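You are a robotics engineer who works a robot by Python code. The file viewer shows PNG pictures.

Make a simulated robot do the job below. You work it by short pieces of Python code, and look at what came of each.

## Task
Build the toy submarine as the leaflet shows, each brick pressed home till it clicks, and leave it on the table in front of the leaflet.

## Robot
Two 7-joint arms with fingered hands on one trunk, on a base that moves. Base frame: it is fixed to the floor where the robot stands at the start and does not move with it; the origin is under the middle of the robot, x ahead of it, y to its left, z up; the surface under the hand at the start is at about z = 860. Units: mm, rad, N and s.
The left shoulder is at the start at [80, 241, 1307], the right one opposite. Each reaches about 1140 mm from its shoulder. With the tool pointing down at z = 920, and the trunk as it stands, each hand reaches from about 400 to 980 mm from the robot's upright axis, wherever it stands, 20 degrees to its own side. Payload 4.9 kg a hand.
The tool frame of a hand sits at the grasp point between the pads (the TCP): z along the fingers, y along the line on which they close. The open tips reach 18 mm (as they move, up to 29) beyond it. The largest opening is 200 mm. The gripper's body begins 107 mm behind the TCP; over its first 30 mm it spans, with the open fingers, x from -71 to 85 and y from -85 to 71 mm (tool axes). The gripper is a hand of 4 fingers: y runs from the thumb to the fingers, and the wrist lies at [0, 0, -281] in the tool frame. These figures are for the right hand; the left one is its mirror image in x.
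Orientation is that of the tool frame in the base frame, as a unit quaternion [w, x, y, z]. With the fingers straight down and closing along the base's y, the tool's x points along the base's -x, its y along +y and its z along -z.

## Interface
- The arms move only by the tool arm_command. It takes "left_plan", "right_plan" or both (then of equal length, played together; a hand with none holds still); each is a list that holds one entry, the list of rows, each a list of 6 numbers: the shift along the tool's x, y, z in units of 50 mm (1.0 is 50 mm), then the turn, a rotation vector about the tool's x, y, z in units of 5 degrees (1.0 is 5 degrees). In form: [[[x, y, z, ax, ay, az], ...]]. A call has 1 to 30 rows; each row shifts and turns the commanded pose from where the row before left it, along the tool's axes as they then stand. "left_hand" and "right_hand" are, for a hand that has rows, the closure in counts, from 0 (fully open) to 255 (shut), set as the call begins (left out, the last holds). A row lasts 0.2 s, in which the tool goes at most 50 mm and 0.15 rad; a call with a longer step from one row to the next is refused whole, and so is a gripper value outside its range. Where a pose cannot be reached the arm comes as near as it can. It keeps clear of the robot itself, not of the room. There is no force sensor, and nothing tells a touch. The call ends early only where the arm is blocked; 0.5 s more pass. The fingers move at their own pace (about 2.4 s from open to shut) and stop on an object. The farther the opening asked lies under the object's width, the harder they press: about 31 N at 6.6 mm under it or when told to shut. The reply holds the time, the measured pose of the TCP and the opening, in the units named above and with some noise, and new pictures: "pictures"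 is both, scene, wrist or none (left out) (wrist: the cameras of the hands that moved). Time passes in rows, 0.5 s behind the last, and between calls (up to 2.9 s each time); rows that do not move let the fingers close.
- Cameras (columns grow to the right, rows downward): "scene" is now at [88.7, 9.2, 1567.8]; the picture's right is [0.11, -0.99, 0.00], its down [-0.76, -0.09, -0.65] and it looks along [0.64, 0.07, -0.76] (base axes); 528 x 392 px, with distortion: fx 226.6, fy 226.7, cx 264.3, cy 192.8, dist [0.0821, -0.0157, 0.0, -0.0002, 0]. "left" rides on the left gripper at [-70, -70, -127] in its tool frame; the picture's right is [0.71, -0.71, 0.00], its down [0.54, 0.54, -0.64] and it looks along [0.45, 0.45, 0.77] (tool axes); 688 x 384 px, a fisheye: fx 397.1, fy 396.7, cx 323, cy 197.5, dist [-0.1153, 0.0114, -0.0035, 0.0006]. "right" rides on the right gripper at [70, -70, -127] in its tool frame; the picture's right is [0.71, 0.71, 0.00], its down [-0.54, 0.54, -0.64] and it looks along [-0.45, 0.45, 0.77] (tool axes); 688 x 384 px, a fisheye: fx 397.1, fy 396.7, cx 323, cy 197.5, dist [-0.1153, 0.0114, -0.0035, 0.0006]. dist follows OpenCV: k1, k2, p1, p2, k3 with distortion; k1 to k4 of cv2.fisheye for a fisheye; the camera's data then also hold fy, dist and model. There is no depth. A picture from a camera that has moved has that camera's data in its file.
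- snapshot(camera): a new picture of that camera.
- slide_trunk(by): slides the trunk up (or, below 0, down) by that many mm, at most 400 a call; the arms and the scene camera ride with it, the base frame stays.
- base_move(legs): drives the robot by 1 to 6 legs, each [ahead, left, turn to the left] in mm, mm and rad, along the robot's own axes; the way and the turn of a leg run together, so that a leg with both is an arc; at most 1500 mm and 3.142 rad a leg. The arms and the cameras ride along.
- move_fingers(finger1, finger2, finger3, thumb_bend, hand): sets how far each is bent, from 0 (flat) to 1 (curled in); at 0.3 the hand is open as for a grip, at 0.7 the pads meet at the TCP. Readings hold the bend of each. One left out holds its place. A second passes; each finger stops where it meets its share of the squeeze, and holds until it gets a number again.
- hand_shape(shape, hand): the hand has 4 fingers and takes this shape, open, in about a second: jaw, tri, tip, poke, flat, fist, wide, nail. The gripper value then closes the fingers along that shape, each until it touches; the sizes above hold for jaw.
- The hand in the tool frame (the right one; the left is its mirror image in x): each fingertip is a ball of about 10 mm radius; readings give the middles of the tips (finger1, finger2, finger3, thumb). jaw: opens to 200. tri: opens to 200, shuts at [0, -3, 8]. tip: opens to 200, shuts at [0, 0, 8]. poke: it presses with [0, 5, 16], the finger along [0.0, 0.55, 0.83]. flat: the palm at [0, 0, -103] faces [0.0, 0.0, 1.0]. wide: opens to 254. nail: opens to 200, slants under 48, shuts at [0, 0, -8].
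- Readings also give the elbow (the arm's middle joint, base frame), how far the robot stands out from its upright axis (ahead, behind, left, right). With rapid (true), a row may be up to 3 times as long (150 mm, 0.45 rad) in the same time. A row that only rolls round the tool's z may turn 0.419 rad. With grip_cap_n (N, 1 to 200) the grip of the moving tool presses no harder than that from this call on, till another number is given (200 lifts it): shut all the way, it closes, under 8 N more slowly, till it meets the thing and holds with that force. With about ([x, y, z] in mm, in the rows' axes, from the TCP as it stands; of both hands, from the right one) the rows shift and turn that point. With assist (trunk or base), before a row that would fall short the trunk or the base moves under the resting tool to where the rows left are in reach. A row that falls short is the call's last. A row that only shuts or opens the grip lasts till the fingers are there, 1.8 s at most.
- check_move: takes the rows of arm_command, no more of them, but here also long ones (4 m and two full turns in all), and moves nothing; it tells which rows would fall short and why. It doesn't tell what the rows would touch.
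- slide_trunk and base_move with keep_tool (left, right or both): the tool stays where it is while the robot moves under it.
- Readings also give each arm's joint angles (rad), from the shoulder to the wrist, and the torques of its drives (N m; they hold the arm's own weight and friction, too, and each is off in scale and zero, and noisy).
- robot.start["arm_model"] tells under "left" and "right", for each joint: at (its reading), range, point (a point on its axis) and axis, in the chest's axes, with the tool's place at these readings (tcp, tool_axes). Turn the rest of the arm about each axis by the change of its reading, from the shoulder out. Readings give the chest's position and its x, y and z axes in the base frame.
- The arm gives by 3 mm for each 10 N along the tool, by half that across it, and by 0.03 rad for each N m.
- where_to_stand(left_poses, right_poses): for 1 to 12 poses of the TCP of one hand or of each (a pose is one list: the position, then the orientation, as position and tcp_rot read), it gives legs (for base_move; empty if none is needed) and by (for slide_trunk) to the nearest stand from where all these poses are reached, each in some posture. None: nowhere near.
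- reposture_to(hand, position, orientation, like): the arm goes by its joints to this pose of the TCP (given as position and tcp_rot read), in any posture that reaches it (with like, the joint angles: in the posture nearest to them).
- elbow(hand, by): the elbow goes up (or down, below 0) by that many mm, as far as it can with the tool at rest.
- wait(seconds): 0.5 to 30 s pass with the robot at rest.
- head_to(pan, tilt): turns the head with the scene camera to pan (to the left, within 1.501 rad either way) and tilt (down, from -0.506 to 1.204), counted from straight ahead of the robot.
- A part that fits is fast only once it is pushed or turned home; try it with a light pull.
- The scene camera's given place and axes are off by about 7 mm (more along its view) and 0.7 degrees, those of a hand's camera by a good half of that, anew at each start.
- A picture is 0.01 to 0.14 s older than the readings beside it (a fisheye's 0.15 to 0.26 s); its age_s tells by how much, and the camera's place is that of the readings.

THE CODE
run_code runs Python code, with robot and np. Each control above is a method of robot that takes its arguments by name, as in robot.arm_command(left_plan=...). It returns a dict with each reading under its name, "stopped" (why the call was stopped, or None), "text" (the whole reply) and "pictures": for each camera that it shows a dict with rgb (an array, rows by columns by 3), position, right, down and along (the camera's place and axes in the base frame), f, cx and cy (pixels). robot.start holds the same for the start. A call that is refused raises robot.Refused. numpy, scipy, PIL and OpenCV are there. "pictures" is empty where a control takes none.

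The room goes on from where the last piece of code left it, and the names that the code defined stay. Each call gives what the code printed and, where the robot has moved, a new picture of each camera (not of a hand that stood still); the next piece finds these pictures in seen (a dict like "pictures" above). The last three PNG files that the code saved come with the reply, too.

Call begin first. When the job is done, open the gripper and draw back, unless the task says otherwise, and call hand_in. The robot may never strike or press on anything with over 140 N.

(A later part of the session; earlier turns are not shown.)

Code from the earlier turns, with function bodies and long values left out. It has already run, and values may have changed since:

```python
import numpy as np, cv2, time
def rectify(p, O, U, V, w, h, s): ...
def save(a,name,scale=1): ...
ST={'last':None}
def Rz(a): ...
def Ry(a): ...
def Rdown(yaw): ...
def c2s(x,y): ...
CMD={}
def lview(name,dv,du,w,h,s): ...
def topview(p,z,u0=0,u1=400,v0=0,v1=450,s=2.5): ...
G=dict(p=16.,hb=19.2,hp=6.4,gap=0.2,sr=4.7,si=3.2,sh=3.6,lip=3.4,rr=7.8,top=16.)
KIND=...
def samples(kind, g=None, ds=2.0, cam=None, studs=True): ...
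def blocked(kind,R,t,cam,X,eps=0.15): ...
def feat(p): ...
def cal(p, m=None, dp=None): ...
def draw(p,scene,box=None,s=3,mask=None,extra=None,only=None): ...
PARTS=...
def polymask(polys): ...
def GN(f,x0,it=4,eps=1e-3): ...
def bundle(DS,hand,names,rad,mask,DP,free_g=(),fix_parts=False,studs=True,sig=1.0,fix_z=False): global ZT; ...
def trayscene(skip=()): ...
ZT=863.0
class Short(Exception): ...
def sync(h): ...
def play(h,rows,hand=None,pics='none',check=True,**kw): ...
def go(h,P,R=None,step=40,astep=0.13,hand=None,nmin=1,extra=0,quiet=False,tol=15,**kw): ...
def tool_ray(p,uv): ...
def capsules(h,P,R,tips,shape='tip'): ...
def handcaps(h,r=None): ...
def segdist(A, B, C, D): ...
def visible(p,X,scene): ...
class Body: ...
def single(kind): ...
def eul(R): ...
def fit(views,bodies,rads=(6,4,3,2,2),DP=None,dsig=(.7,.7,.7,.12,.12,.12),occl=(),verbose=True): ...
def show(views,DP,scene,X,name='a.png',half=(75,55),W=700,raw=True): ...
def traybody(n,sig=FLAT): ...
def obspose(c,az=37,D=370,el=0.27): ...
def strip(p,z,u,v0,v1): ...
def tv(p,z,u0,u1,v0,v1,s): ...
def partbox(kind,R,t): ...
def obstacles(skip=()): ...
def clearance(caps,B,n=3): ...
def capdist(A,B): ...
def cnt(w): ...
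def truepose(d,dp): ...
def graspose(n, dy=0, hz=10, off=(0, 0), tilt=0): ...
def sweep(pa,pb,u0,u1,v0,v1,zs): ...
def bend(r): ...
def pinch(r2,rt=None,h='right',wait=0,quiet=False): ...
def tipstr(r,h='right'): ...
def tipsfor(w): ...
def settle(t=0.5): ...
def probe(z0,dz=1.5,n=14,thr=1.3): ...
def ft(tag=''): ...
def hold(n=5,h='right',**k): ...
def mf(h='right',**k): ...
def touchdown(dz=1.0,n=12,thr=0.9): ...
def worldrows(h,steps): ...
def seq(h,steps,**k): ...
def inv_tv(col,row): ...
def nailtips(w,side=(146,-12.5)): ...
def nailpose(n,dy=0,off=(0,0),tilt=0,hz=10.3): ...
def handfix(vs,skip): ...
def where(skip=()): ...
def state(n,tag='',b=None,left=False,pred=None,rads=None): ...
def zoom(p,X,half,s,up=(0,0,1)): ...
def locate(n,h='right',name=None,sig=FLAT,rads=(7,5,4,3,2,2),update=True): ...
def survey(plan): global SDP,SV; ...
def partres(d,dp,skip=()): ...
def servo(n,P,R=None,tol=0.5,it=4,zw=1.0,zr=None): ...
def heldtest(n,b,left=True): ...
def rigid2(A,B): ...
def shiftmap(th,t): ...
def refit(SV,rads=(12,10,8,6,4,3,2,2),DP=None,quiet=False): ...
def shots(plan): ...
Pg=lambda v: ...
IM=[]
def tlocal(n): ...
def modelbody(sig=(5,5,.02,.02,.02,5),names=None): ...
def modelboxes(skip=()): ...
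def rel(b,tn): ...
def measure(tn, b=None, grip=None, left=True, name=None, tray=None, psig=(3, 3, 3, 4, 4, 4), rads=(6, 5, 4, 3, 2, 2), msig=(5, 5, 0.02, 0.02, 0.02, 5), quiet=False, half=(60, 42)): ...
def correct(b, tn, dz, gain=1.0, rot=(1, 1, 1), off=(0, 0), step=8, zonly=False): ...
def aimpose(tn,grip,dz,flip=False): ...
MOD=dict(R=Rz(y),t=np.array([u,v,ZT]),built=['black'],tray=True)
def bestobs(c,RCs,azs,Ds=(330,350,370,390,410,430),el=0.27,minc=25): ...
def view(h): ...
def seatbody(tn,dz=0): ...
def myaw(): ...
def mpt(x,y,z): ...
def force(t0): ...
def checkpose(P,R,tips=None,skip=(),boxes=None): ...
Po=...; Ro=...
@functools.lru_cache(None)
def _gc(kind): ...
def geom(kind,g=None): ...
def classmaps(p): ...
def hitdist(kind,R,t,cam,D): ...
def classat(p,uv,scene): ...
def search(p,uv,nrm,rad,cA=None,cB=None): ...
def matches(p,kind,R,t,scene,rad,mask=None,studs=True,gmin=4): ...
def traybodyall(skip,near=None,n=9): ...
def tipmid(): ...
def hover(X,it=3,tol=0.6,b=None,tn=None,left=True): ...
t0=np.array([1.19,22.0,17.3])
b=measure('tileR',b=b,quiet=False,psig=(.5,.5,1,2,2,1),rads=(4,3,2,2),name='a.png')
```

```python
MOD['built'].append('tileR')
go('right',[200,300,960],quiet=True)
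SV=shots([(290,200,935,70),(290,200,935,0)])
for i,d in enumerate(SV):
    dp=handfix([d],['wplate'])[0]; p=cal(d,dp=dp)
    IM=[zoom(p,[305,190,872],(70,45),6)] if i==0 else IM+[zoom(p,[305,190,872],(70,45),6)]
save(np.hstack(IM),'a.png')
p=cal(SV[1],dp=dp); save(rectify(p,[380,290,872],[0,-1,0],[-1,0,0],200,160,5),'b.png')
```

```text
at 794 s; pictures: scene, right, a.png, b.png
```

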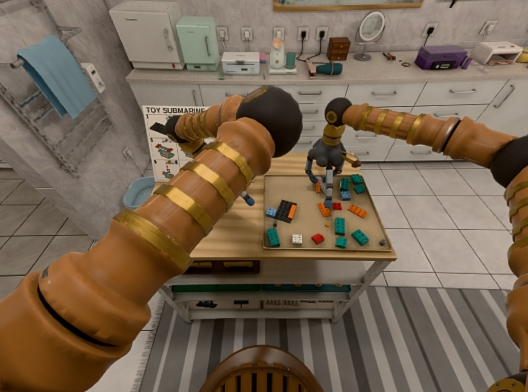

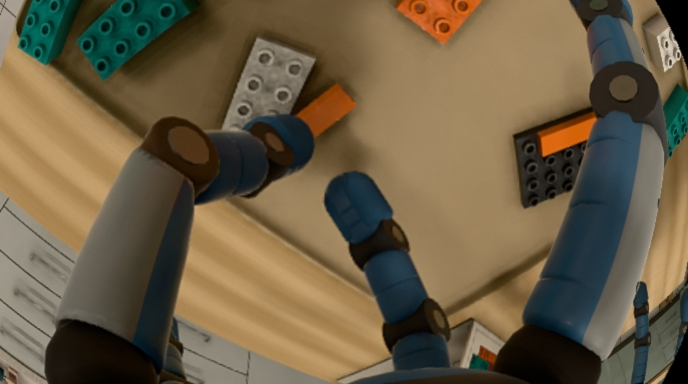

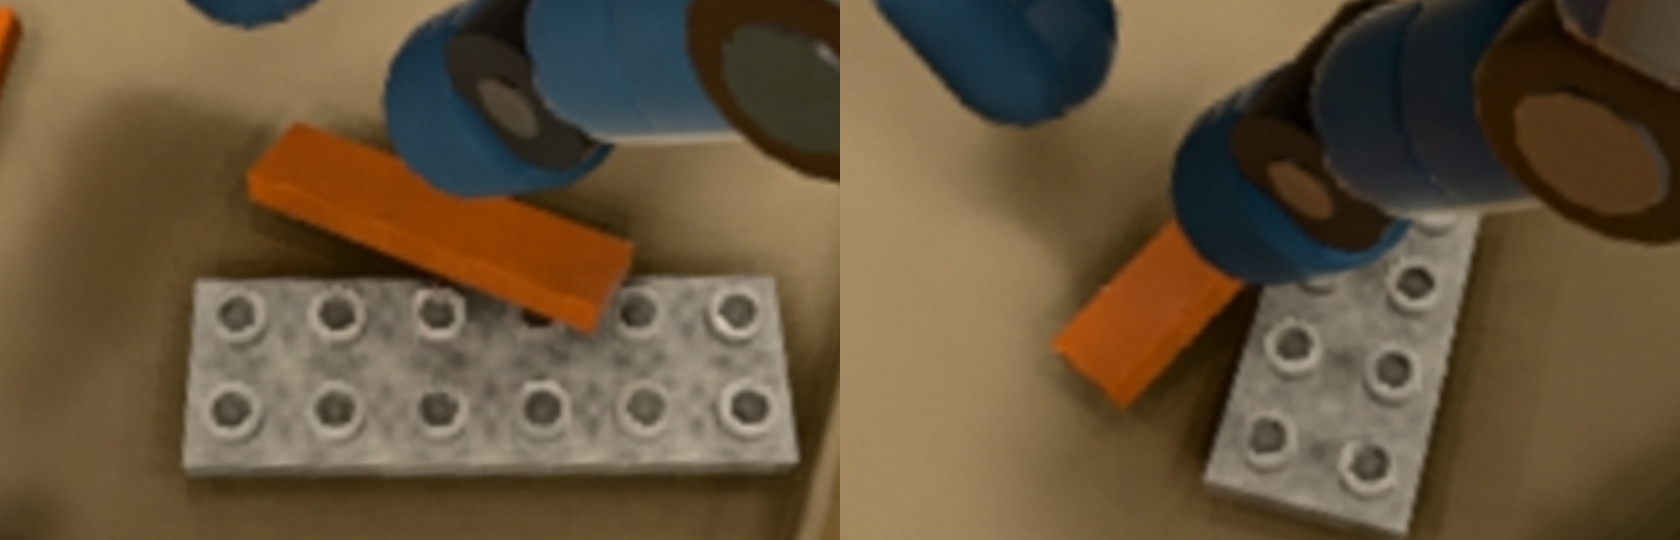

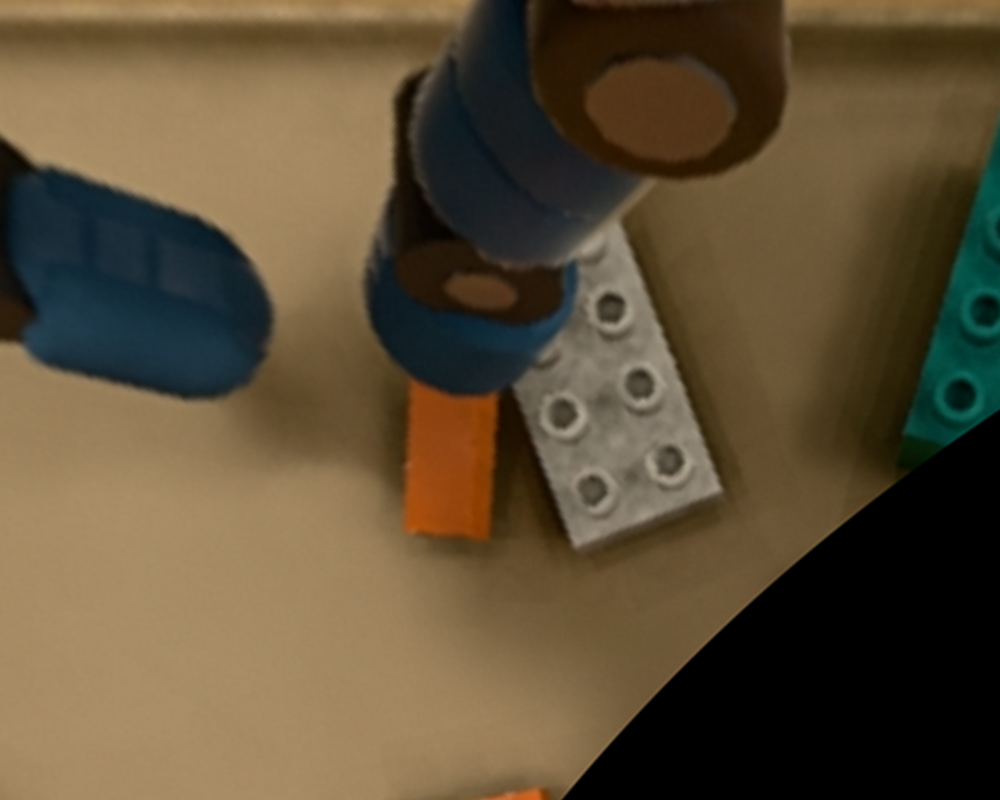

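```python
tb=Body(single('tile'),Rz(-2)@Ry(-9),[304,199,ZT+5],(5,5,3,10,6,6),'tileB'); wb=traybody('wplate')
DP=handfix(SV,['wplate']); DP=fit(SV,[tb,wb,traybodyall(['wplate'])],(10,8,6,4,3,2,2),DP=DP)
print(tb.t,eul(tb.R),wb.t,eul(wb.R)); PARTS['wplate'][1:]=[wb.t[0],wb.t[1],eul(wb.R)[2]]
show(SV,DP,tb.scene()+wb.scene(),tb.t,'a.png')
for s in ((-32,-8),(-32,8),(32,-8),(32,8)): print(s,tb.t+tb.R@[s[0],s[1],0]-[0,0,ZT])
```

```text
fit {('r0', 'tileB'): (69, 0.28), ('r0', 'wplate'): (269, 0.31), ('r0', 'tray'): (483, 0.18), ('r1', 'tileB'): (44, 0.26), ('r1', 'wplate'): (122, 0.22), ('r1', 'tray'): (360, 0.13)}
[305.33 198.59 871.78] [19.17 -8.56 -6.73] [321.03 177.43 865.5 ] [ 0.   -0.   20.88]
(-32, -8) [273.41 194.75  -1.08]
(-32, 8) [274.41 209.85   4.11]
(32, -8) [336.26 187.33   8.45]
(32, 8) [337.26 202.43  13.64]
at 794 s; pictures: a.png
```

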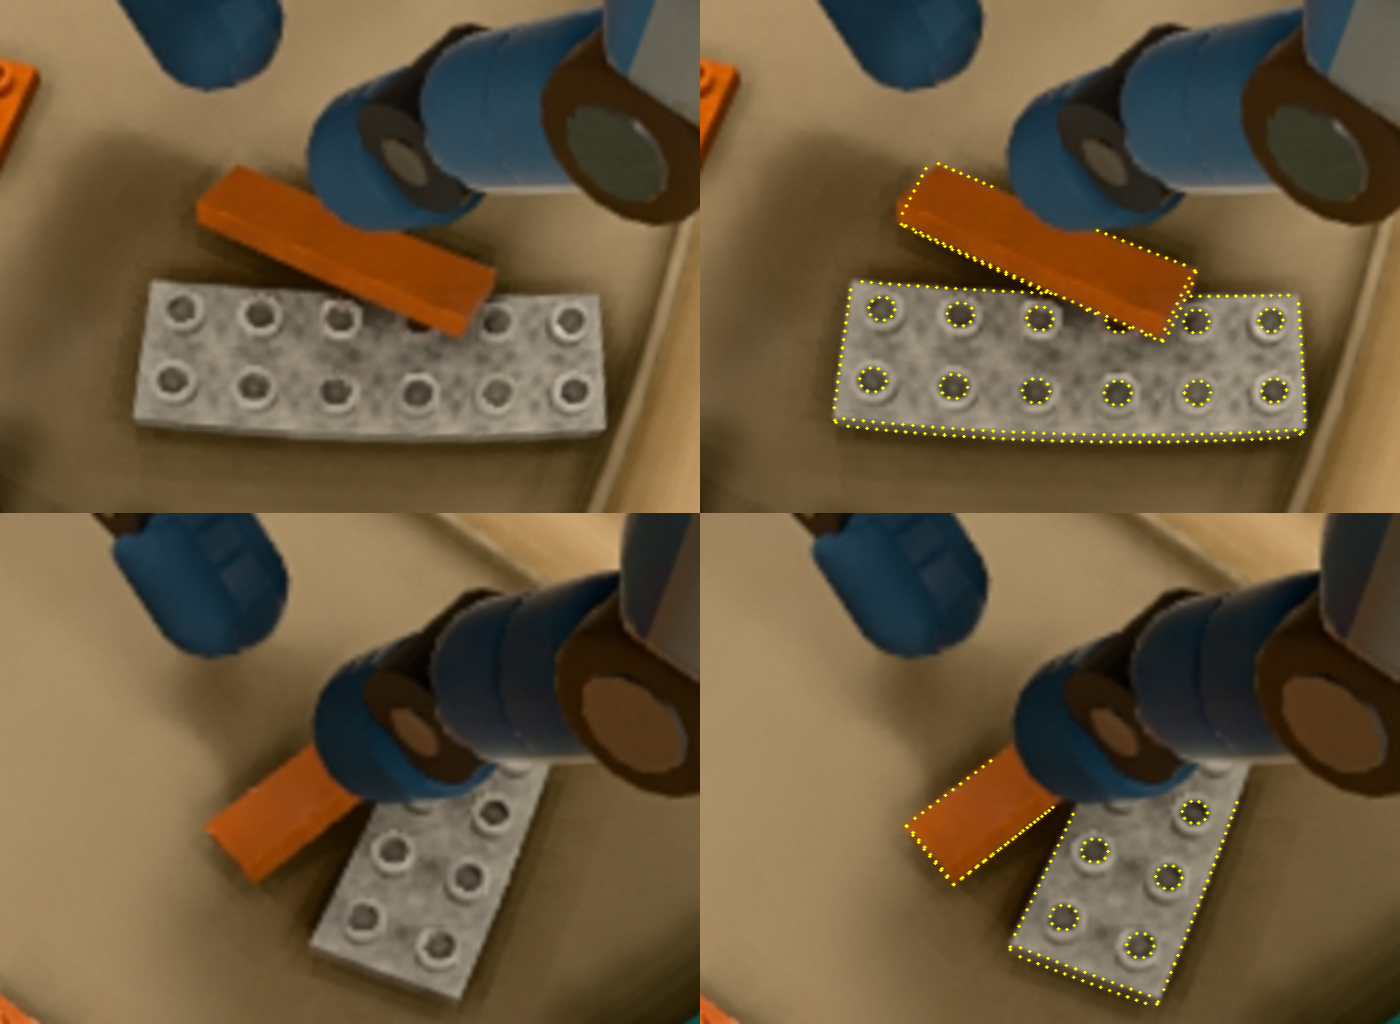

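```python
R0=Rdown(0); th=np.array(ST['last']['right_fingertips'][3]); print(th)
def thpose(u,v,h): return np.array([u,v,ZT+h])-R0@th
for w in [(351,205,21),(336,204,16),(320,203,13.5),(305,203,12.5)]: print(w,checkpose(thpose(*w),R0))
go('right',thpose(352,206,45),R0,quiet=True)
servo(None,thpose(352,205,24),R0)
d=view('right'); dp=handfix([d],[])[0]; save(zoom(cal(d,dp=dp),[320,200,872],(80,50),6),'a.png')
```

```text
[ -0.4 -18.4   9. ]
(351, 205, 21) ([(-0.3, 'wplate', 'th'), (14.3, 'rimF', 'th'), (20.3, 'orA', 'f1')], 145)
(336, 204, 16) ([(-4.2, 'wplate', 'th'), (16.5, 'orA', 'f1'), (26.9, 'rimF', 'th')], 140)
(320, 203, 13.5) ([(-1.8, 'wplate', 'th'), (15.6, 'orA', 'f1'), (42.4, 'rimF', 'th')], 136)
(305, 203, 12.5) ([(2.3, 'wplate', 'th'), (16.7, 'orA', 'f1'), (39.4, 'yellow', 'f1')], 133)
servo 3 true-P [ 0.01 -0.64 -0.33] [1.18, 26.28, 16.01, -1.34] misfit {}
at 800 s; pictures: scene, right, a.png
```

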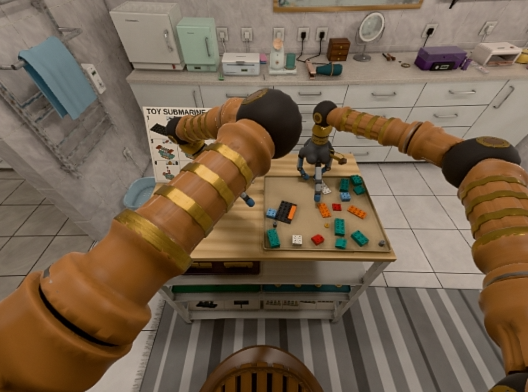

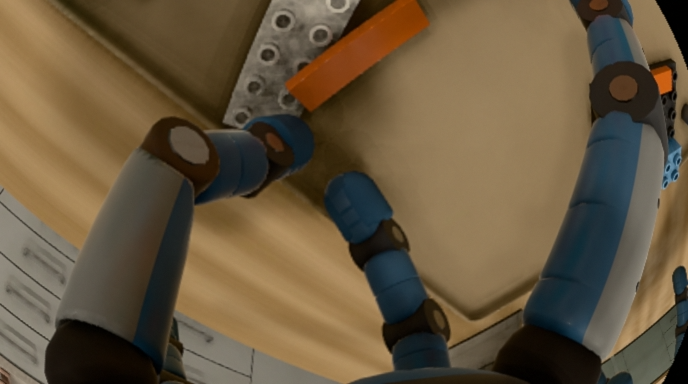

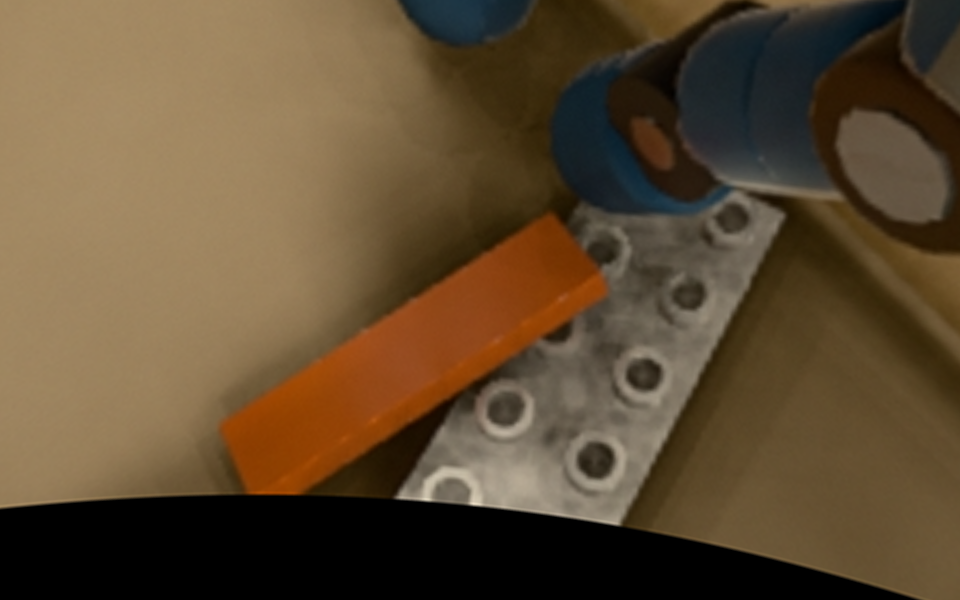

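```python
IM=[]
def look(X=(310,200,872)):
    settle(); d=view('right'); dp=handfix([d],['wplate'])[0]; P,R=truepose(d,dp); print('thumb',P+R@d['tips'][3]-[0,0,ZT],ST['last']['right_joint torques'][:4]); IM.append(zoom(cal(d,dp=dp),X,(70,45),5)); return d,dp
seq('right',[[0,0,-2],[-4,0,0],[-4,0,-1],[-4,0,-1]]); look()
seq('right',[[-4,0,-1],[-4,0,-1],[-3,0,-1]]); look()
save(np.hstack(IM),'a.png')
```

```text
thumb [338.35 204.5   20.13] [1.07, 25.5, 16.28, -1.65]
thumb [328.09 204.65  16.46] [1.06, 25.22, 16.47, -1.4]
at 803 s; pictures: scene, right, a.png
```

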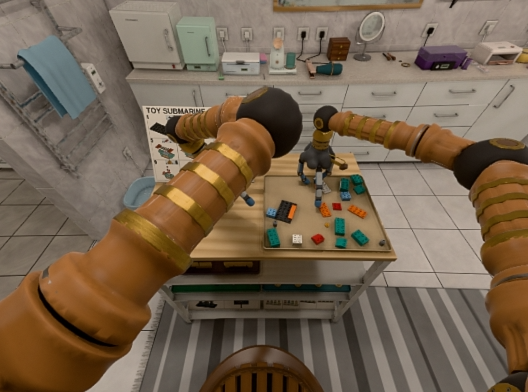

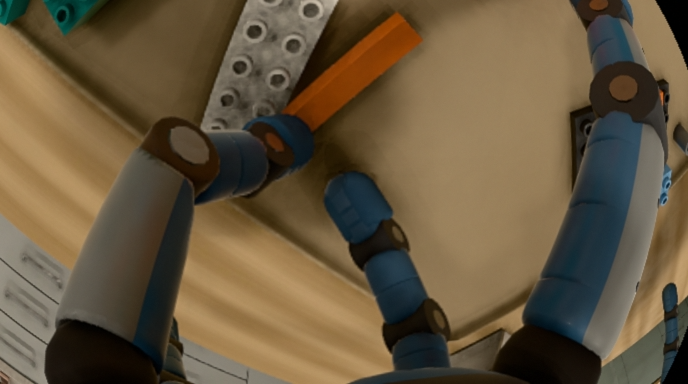

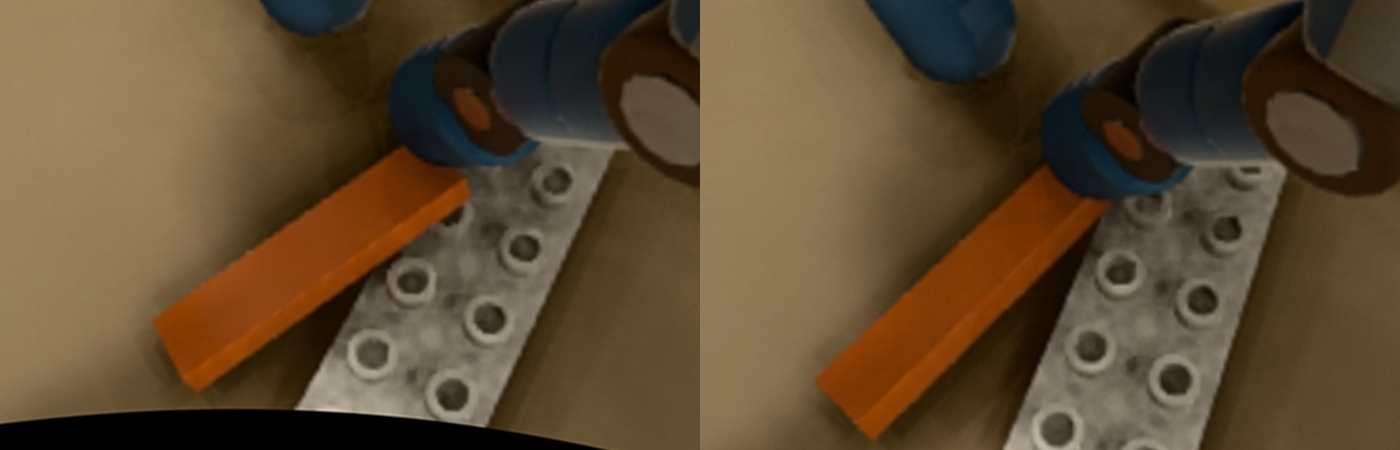

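```python
IM=[]
seq('right',[[-3,0,-1.5],[-3,0,-1],[-3,0,-1]]); look((295,200,870))
seq('right',[[-4,0,-.5],[-4,0,0]]); look((290,200,870))
save(np.hstack(IM),'a.png')
```

```text
thumb [318.79 204.23  13.71] [1.3, 25.01, 16.63, -1.48]
thumb [311.21 204.23  12.56] [1.16, 24.71, 16.94, -1.45]
at 806 s; pictures: scene, right, a.png
```

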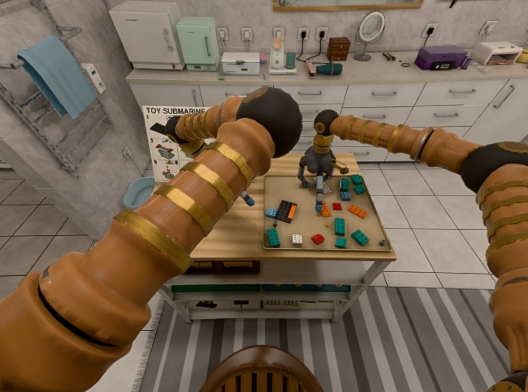

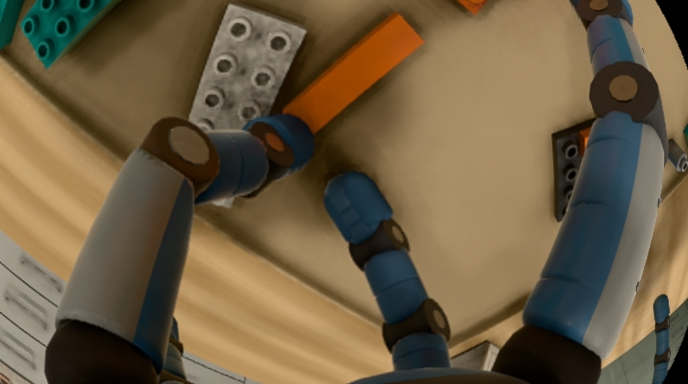

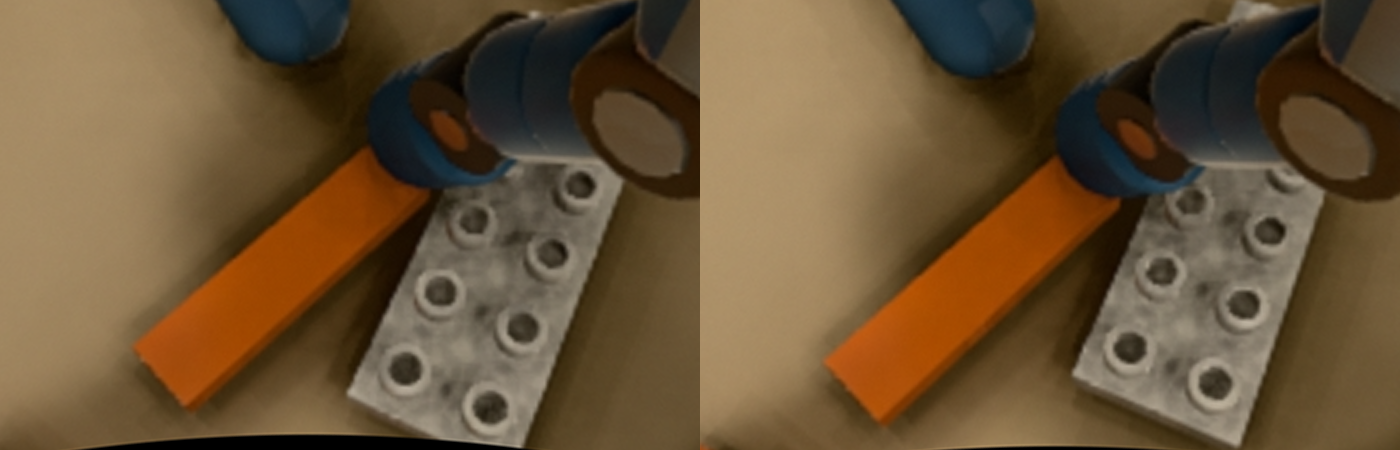

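```python
seq('right',[[3,0,3],[0,0,10],[0,0,15]]); settle()
PARTS['tileB']=['tile',271,202,3]
locate('tileB',rads=(12,9,6,4,3,2,2),name='a.png'); locate('wplate')
for dy in (0,180):
    P,R=nailpose('tileB',dy); print(checkpose(P,R,nailtips(26),skip=['tileB']),checkpose(P,R,nailtips(16,(120,4)),skip=['tileB']))
```

```text
fit {('r0', 'tileB'): (99, 0.12), ('r0', 'tray'): (254, 0.18)}
tileB at [272.52 201.73 865.5 ] [-0.   -0.    0.35] moved [ 1.52 -0.27 -2.65] | hand -cmd [ 4.64 -0.08 -4.82] dp [ 1.11 -0.21 -0.71 -0.03 -0.04  0.1 ]
fit {('r0', 'wplate'): (147, 0.26), ('r0', 'tray'): (207, 0.11)}
wplate at [320.98 177.41 865.5 ] [ 0.    0.   20.78] moved [-0.05 -0.02 -0.1 ] | hand -cmd [ 4.61 -0.07 -4.83] dp [ 1.08 -0.2  -0.73 -0.04 -0.05  0.1 ]
([(-10.0, 'wplate', 'th'), (-6.5, 'yellow', 'f1'), (12.0, 'orA', 'f1')], 133) ([(-10.2, 'orA', 'f1'), (-8.7, 'wplate', 'th'), (2.3, 'rimF', 'f3')], 138)
([(-10.0, 'wplate', 'f2'), (-6.5, 'yellow', 'f3'), (12.0, 'orA', 'f3')], 133) ([(-10.2, 'orA', 'f3'), (-8.7, 'wplate', 'f2'), (2.3, 'rimF', 'f1')], 138)
at 807 s; pictures: scene, right, a.png
```

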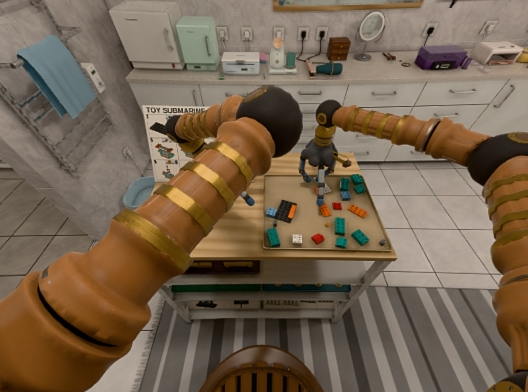

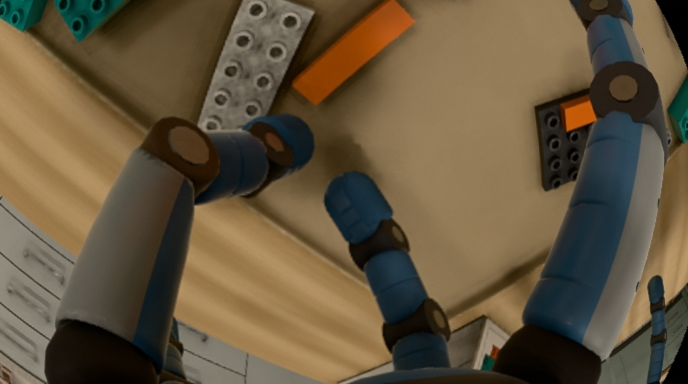

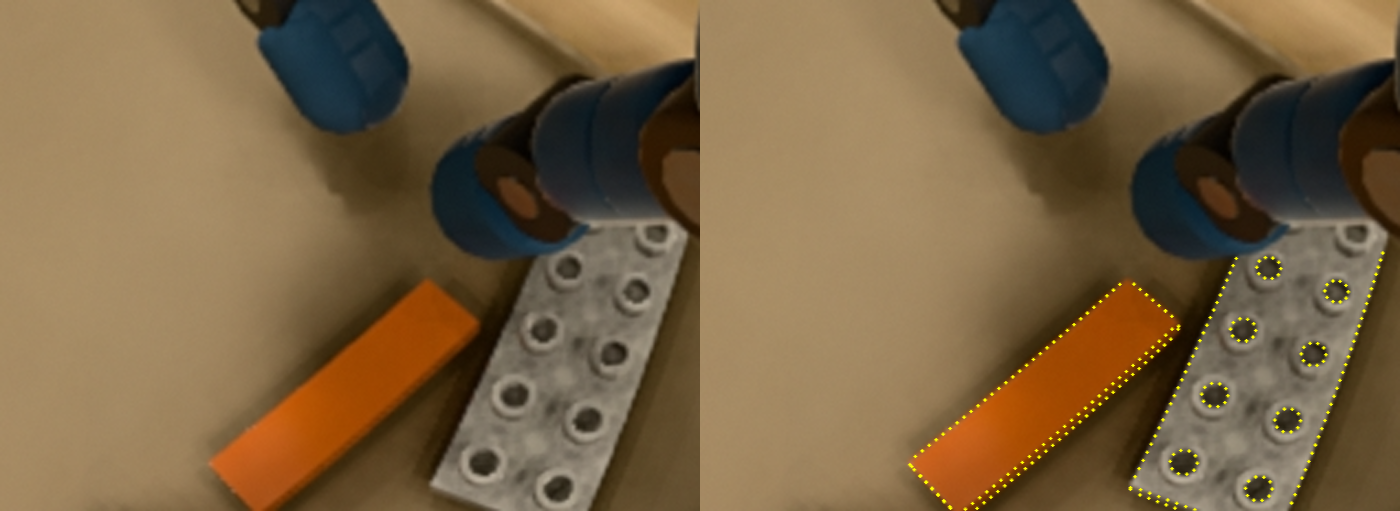

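```python
r=pinch(20,20,wait=1)
R0=Rdown(0); P=np.array([264,202.7,ZT+12+8])
print(checkpose(P,R0,skip=['tileB']))
go('right',CMD['right'][0]*[0,0,1]+[264-3,202.7,0],quiet=True)
servo(None,P+[0,0,10],R0)
servo(None,P,R0,it=3)
IM=[]; look((272,205,870))
seq('right',[[2,4,0]]*4); look((275,215,870))
save(np.hstack(IM),'a.png')
```

```text
pinch 20 20 [0.1, 0.66, 0.02, 0.66] f2 [0.9, 20.0, 7.8] th [-0.6, -20.4, 8.3] [0.97, 24.88, 16.96, -1.59]
([(-1.6, 'wplate', 'th'), (8.4, 'yellow', 'f1'), (23.1, 'orA', 'f1')], 147)
servo 3 true-P [ 0.2  -0.42  0.37] [1.13, 23.28, 17.2, -0.62] misfit {}
servo 2 true-P [-0.26  0.73 -0.38] [1.13, 23.3, 17.08, -0.63] misfit {}
thumb [264.28 182.96  11.41] [1.21, 23.12, 17.31, -0.49]
thumb [272.08 200.07  11.87] [1.34, 23.13, 17.24, -0.49]
at 819 s; pictures: scene, right, a.png
```

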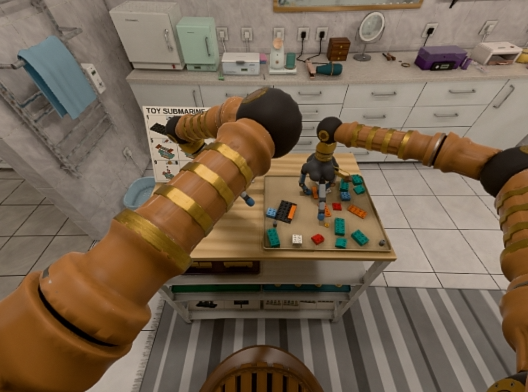

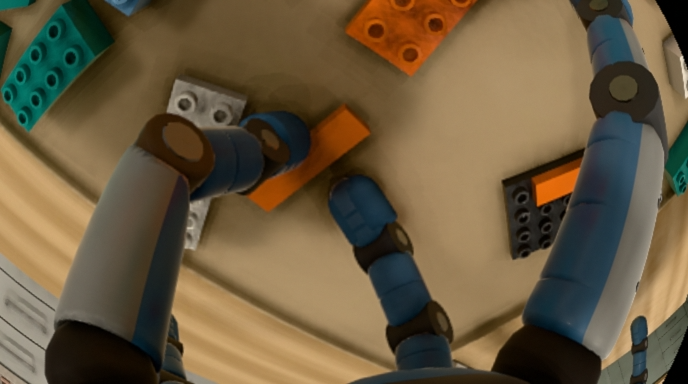

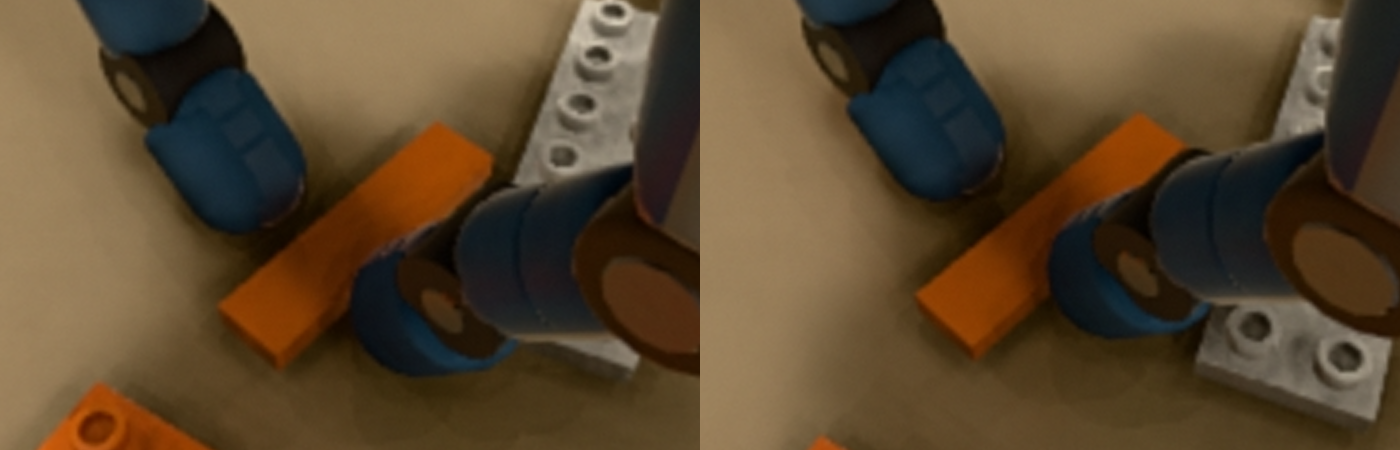

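```python
seq('right',[[2,5,0]]*9); seq('right',[[0,-2,0],[0,0,6],[0,0,20]]); settle()
PARTS['tileB']=['tile',296,261,0]
locate('tileB',rads=(14,10,7,5,4,3,2,2),name='a.png')
for dy in (0,180):
    P,R=nailpose('tileB',dy); print(checkpose(P,R,nailtips(26),skip=['tileB'],boxes=modelboxes()),checkpose(P,R,nailtips(16,(120,4)),skip=['tileB'],boxes=modelboxes()))
```

```text
fit {('r0', 'tileB'): (54, 0.13), ('r0', 'tray'): (245, 0.2)}
tileB at [289.17 257.63 865.5 ] [ 0.   -0.   -2.19] moved [-6.83 -3.37 -2.19] | hand -cmd [ 3.62 -0.14 -3.63] dp [ 0.38  0.53  0.37 -0.03 -0.02  0.02]
([(13.1, 'wplate', 'th'), (34.2, 'rimF', 'f3'), (39.9, 'MtileR', 'f1')], 79) ([(17.0, 'wplate', 'th'), (17.7, 'rimF', 'f3'), (32.9, 'MtileR', 'f1')], 84)
([(13.1, 'wplate', 'f2'), (34.2, 'rimF', 'f1'), (39.9, 'MtileR', 'f3')], 79) ([(17.0, 'wplate', 'f2'), (17.7, 'rimF', 'f1'), (32.9, 'MtileR', 'f3')], 84)
at 823 s; pictures: scene, right, a.png
```

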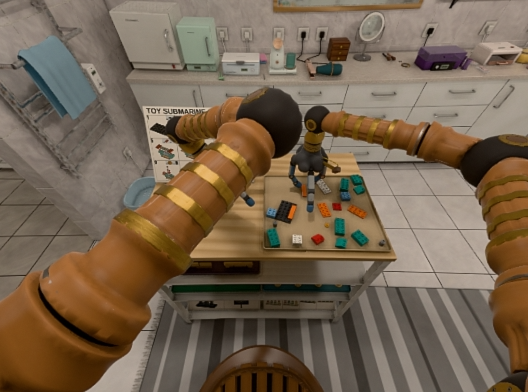

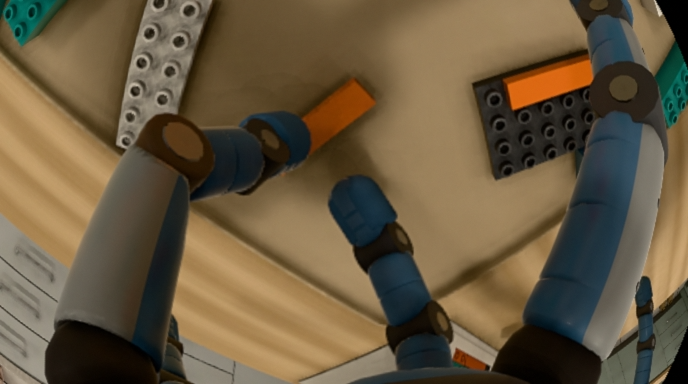

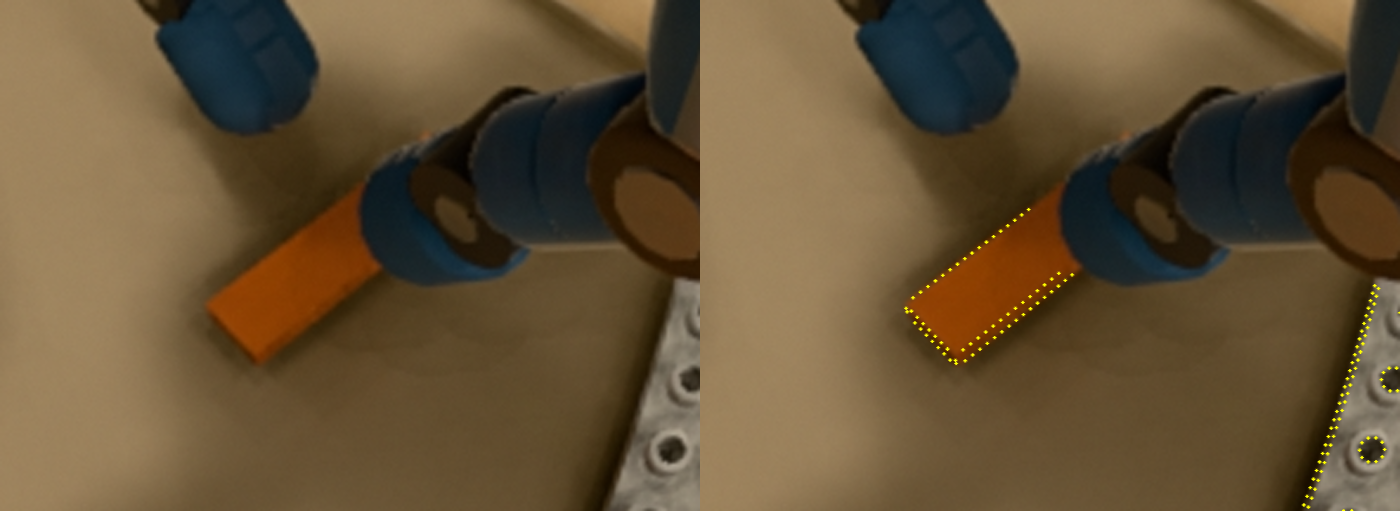

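```python
go('right',CMD['right'][0]+[0,0,25],quiet=True); pinch(16,16,wait=1)
R1=Rdown(myaw()+90); P1=mpt(0,0,40)+[0,0,8]
print(checkpose(mpt(0,0,26),R1))
go('right',P1+[0,0,20],R1,quiet=True); go('right',P1+[-2,0,0],quiet=True); settle()
measure(None,quiet=True)
def hover0(X,it=4,tol=0.6,left=True):
    for i in range(it):
        e=mpt(*X)-tipmid()
        if np.abs(e).max()<tol: break
        go('right',CMD['right'][0]+e*(1 if np.linalg.norm(e)>2 else .7),step=8,quiet=True); settle(); measure(None,quiet=True,left=left)
    print('tips at',(tipmid()-MOD['t'])@MOD['R'])
hover0((0,0,24)); hover0((0,0,19.2),it=2); ft()
measure(None,quiet=True,name='a.png')
```

```text
pinch 16 16 [0.1, 0.67, 0.02, 0.67] f2 [0.5, 18.5, 8.2] th [-0.3, -16.6, 7.4] [1.2, 24.35, 17.1, -1.6]
([(16.7, 'yellow', 'f1'), (23.0, 'blueA', 'f2'), (24.1, 'orA', 'f1')], 34)
model moved [0.01 0.02 0.13] hand [179.72 340.56 909.2 ]
model moved [-0.05  0.1   0.08] hand [182.09 340.22 896.95]
model moved [ 0.04 -0.11  0.01] hand [181.59 339.86 897.69]
tips at [ 0.4   0.36 24.43]
model moved [ 0.76 -0.25  0.02] hand [180.59 340.1  892.72]
model moved [ 0.82 -0.28  0.06] hand [181.58 339.88 892.26]
tips at [-0.77  0.96 18.84]
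 834.6 fingers 125.8 [0.1, 0.67, 0.0, 0.67] [[138.0, 0.1, -9.7], [-0.8, 17.5, 8.5], [-139.7, 0.9, -9.5], [-0.3, -16.6, 7.4]]
model moved [ 0.2  -0.1  -0.09] hand [181.55 339.92 892.17]
at 835 s; pictures: scene, right, a.png
```

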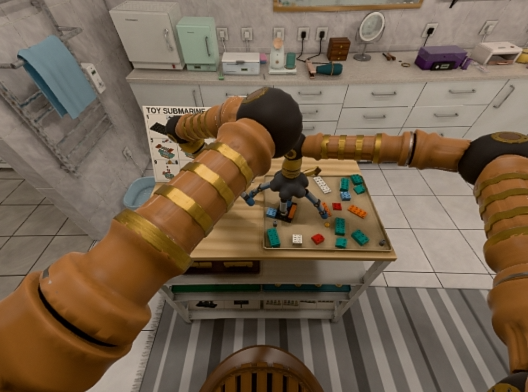

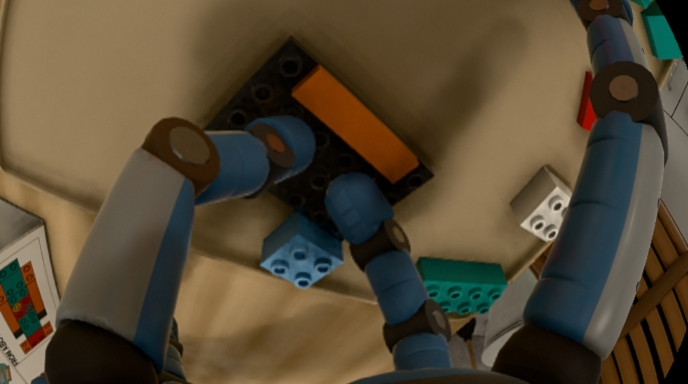

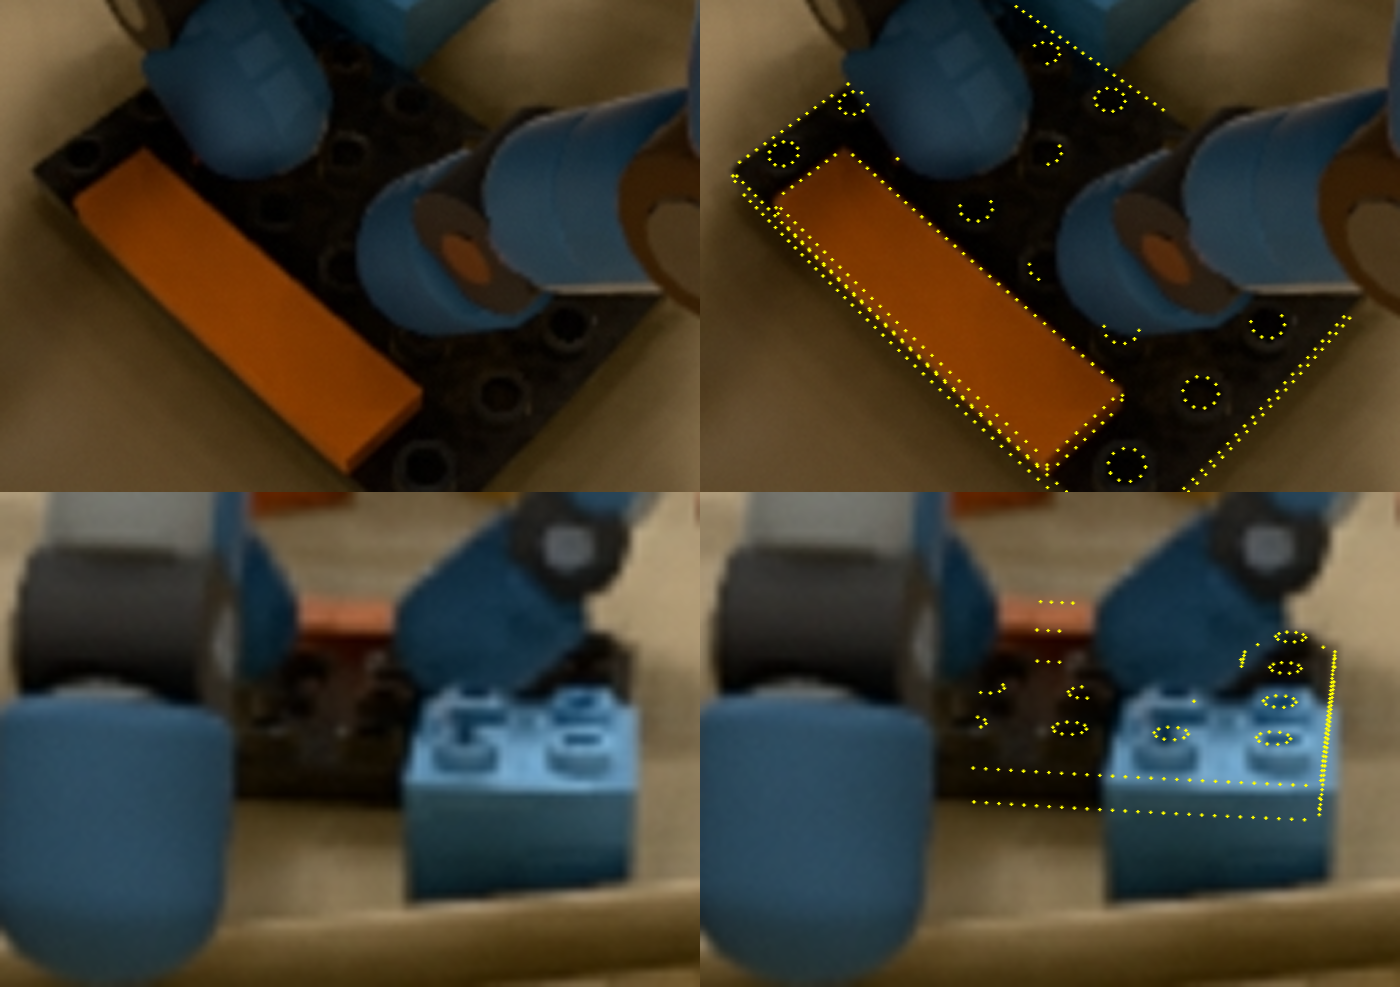

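```python
print(Po,eul(Ro),Ro)
go('left',Po+[0,130,10],quiet=True)
def dragto(d,dyaw=0,step=8):
    P,R=CMD['right']; D=Rz(dyaw); c=MOD['t'].copy(); d=np.array(d,float); cc=c-ST['m']['P']+P
    go('right',cc+d+D@(P-cc),D@R,step=step,astep=0.04,quiet=True); MOD['t']=c+d; MOD['R']=D@MOD['R']; settle()
    measure(None,quiet=True,left=False,name='a.png',mrads=(9,7,5,3,2)); print('model',MOD['t'],myaw(),'tips',(tipmid()-MOD['t'])@MOD['R'],ST['last']['right_joint torques'][:4])
dragto(MOD['R']@[0,-22,0],step=4)
```

```text
[213.95 516.38 950.37] [153.69 -23.9  -51.34] [[ 0.57 -0.81 -0.12]
 [-0.71 -0.42 -0.56]
 [ 0.41  0.41 -0.82]]
model moved [1.95 1.06 0.48] hand [174.11 318.62 892.27]
model [176.25 319.65 865.48] -19.696065367797523 tips [-2.16 -1.19 18.84] [1.12, 20.75, 16.41, -0.89]
at 838 s; pictures: scene, right, left, a.png
```

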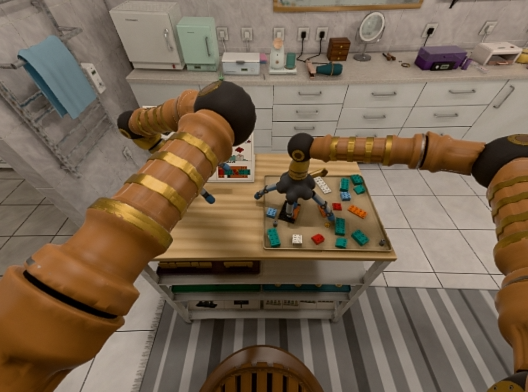

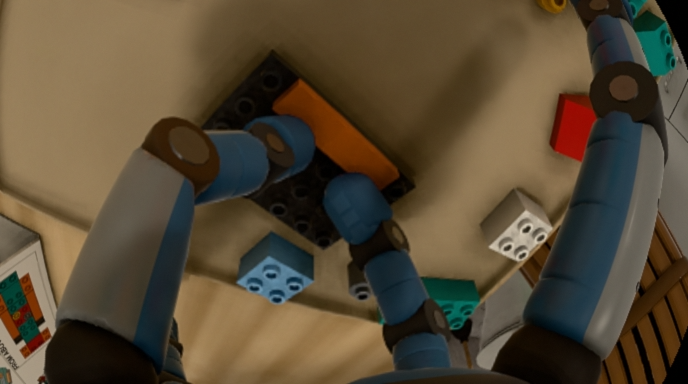

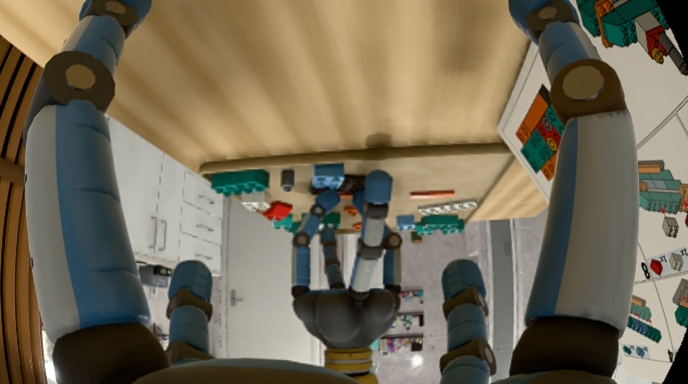

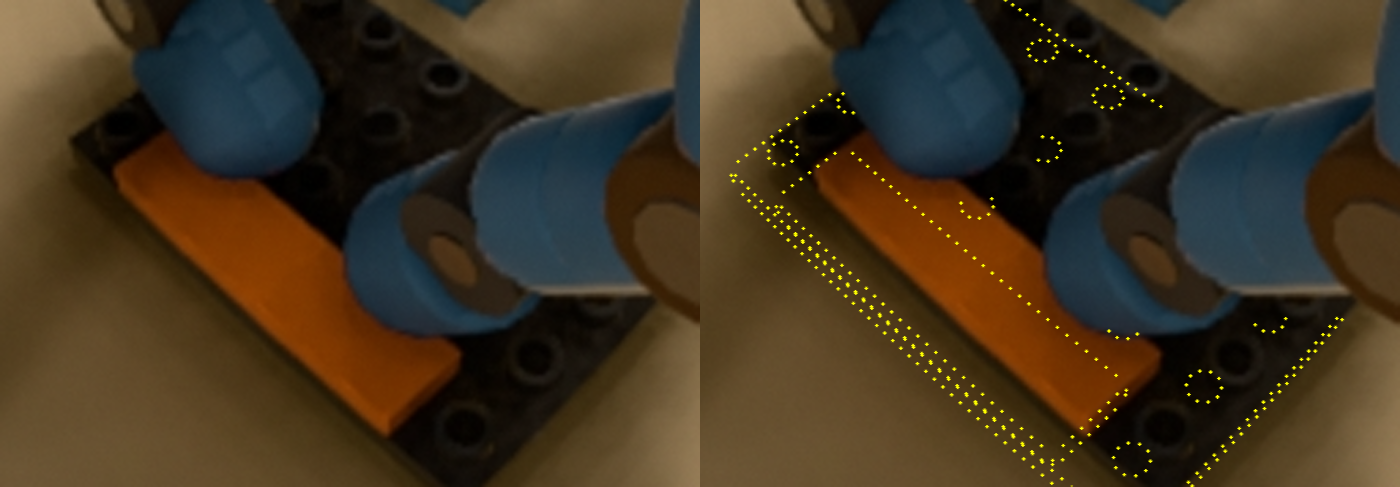

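```python
seq('right',[[0,0,5],[0,0,10],[0,0,15]]); settle()
MOD['t']=mpt(0,8,0)
measure(None,quiet=True,left=False,name='a.png',mrads=(12,9,7,5,3,2)); print('model',MOD['t'],myaw())
locate('blueA')
```

```text
model moved [ 0.44 -0.16 -1.3 ] hand [174.38 318.76 921.99]
model [179.39 327.02 865.48] -20.99685452428686
fit {('r0', 'blueA'): (109, 0.18), ('r0', 'tray'): (298, 0.19)}
blueA at [165.98 396.97 865.5 ] [  0.    0.  -17.6] moved [-0.3   0.2  -0.12] | hand -cmd [ 2.64  1.55 -4.4 ] dp [-0.49  0.24 -0.16  0.03  0.02  0.07]
at 839 s; pictures: scene, right, a.png
```

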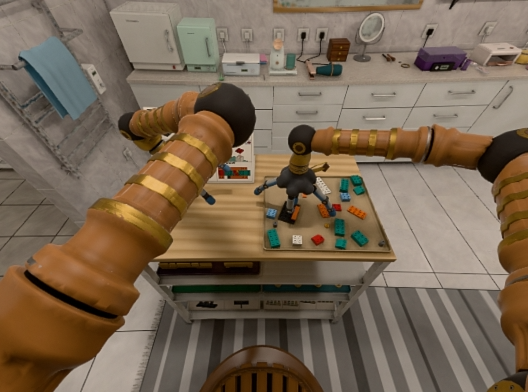

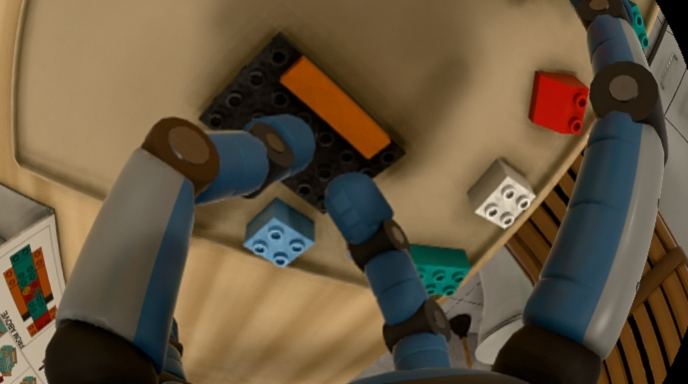

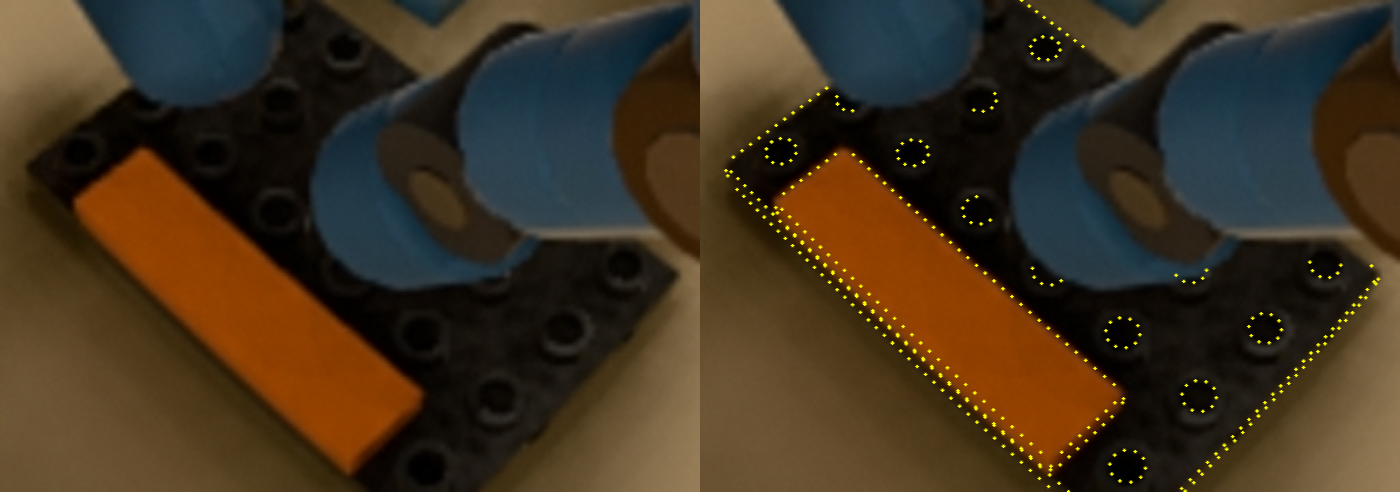

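```python
def pushpose(u,v,yaw,h=12,tilt=3):
    R=Rdown(yaw)@Ry(tilt); return np.array([u,v,ZT+h])-R@[0,0,8],R
for w in [(112,338,-6),(130,336,-6),(160,333,-6),(190,333,0),(230,335,3)]:
    P,R=pushpose(*w); print(w,checkpose(P,R,boxes=modelboxes() if w[0]<120 else None),(P+R@[140,0,-9.7]-[0,0,ZT]))
```

```text
(112, 338, -6) ([(1.1, 'greyA', 'f2'), (4.0, 'Mblack', 'th'), (16.2, 't24A', 'f2')], 175) [-26.12 352.52  37.  ]
(130, 336, -6) ([(5.1, 'greyA', 'f2'), (12.4, 'blueA', 'f2'), (26.1, 'rimN', 'f1')], 177) [ -8.12 350.52  37.  ]
(160, 333, -6) ([(6.9, 'blueA', 'f2'), (16.3, 'white', 'f1'), (16.4, 't24A', 'f1')], 180) [ 21.88 347.52  37.  ]
(190, 333, 0) ([(4.4, 'white', 'f1'), (10.2, 'blueA', 'f2'), (31.4, 't24A', 'f1')], 168) [ 51.12 333.    37.  ]
(230, 335, 3) ([(3.3, 'rimF', 'f3'), (18.6, 'white', 'f1'), (40.9, 'tileB', 'th')], 153) [ 91.31 327.73  37.  ]
at 839 s; pictures: none, as the robot has not moved
```

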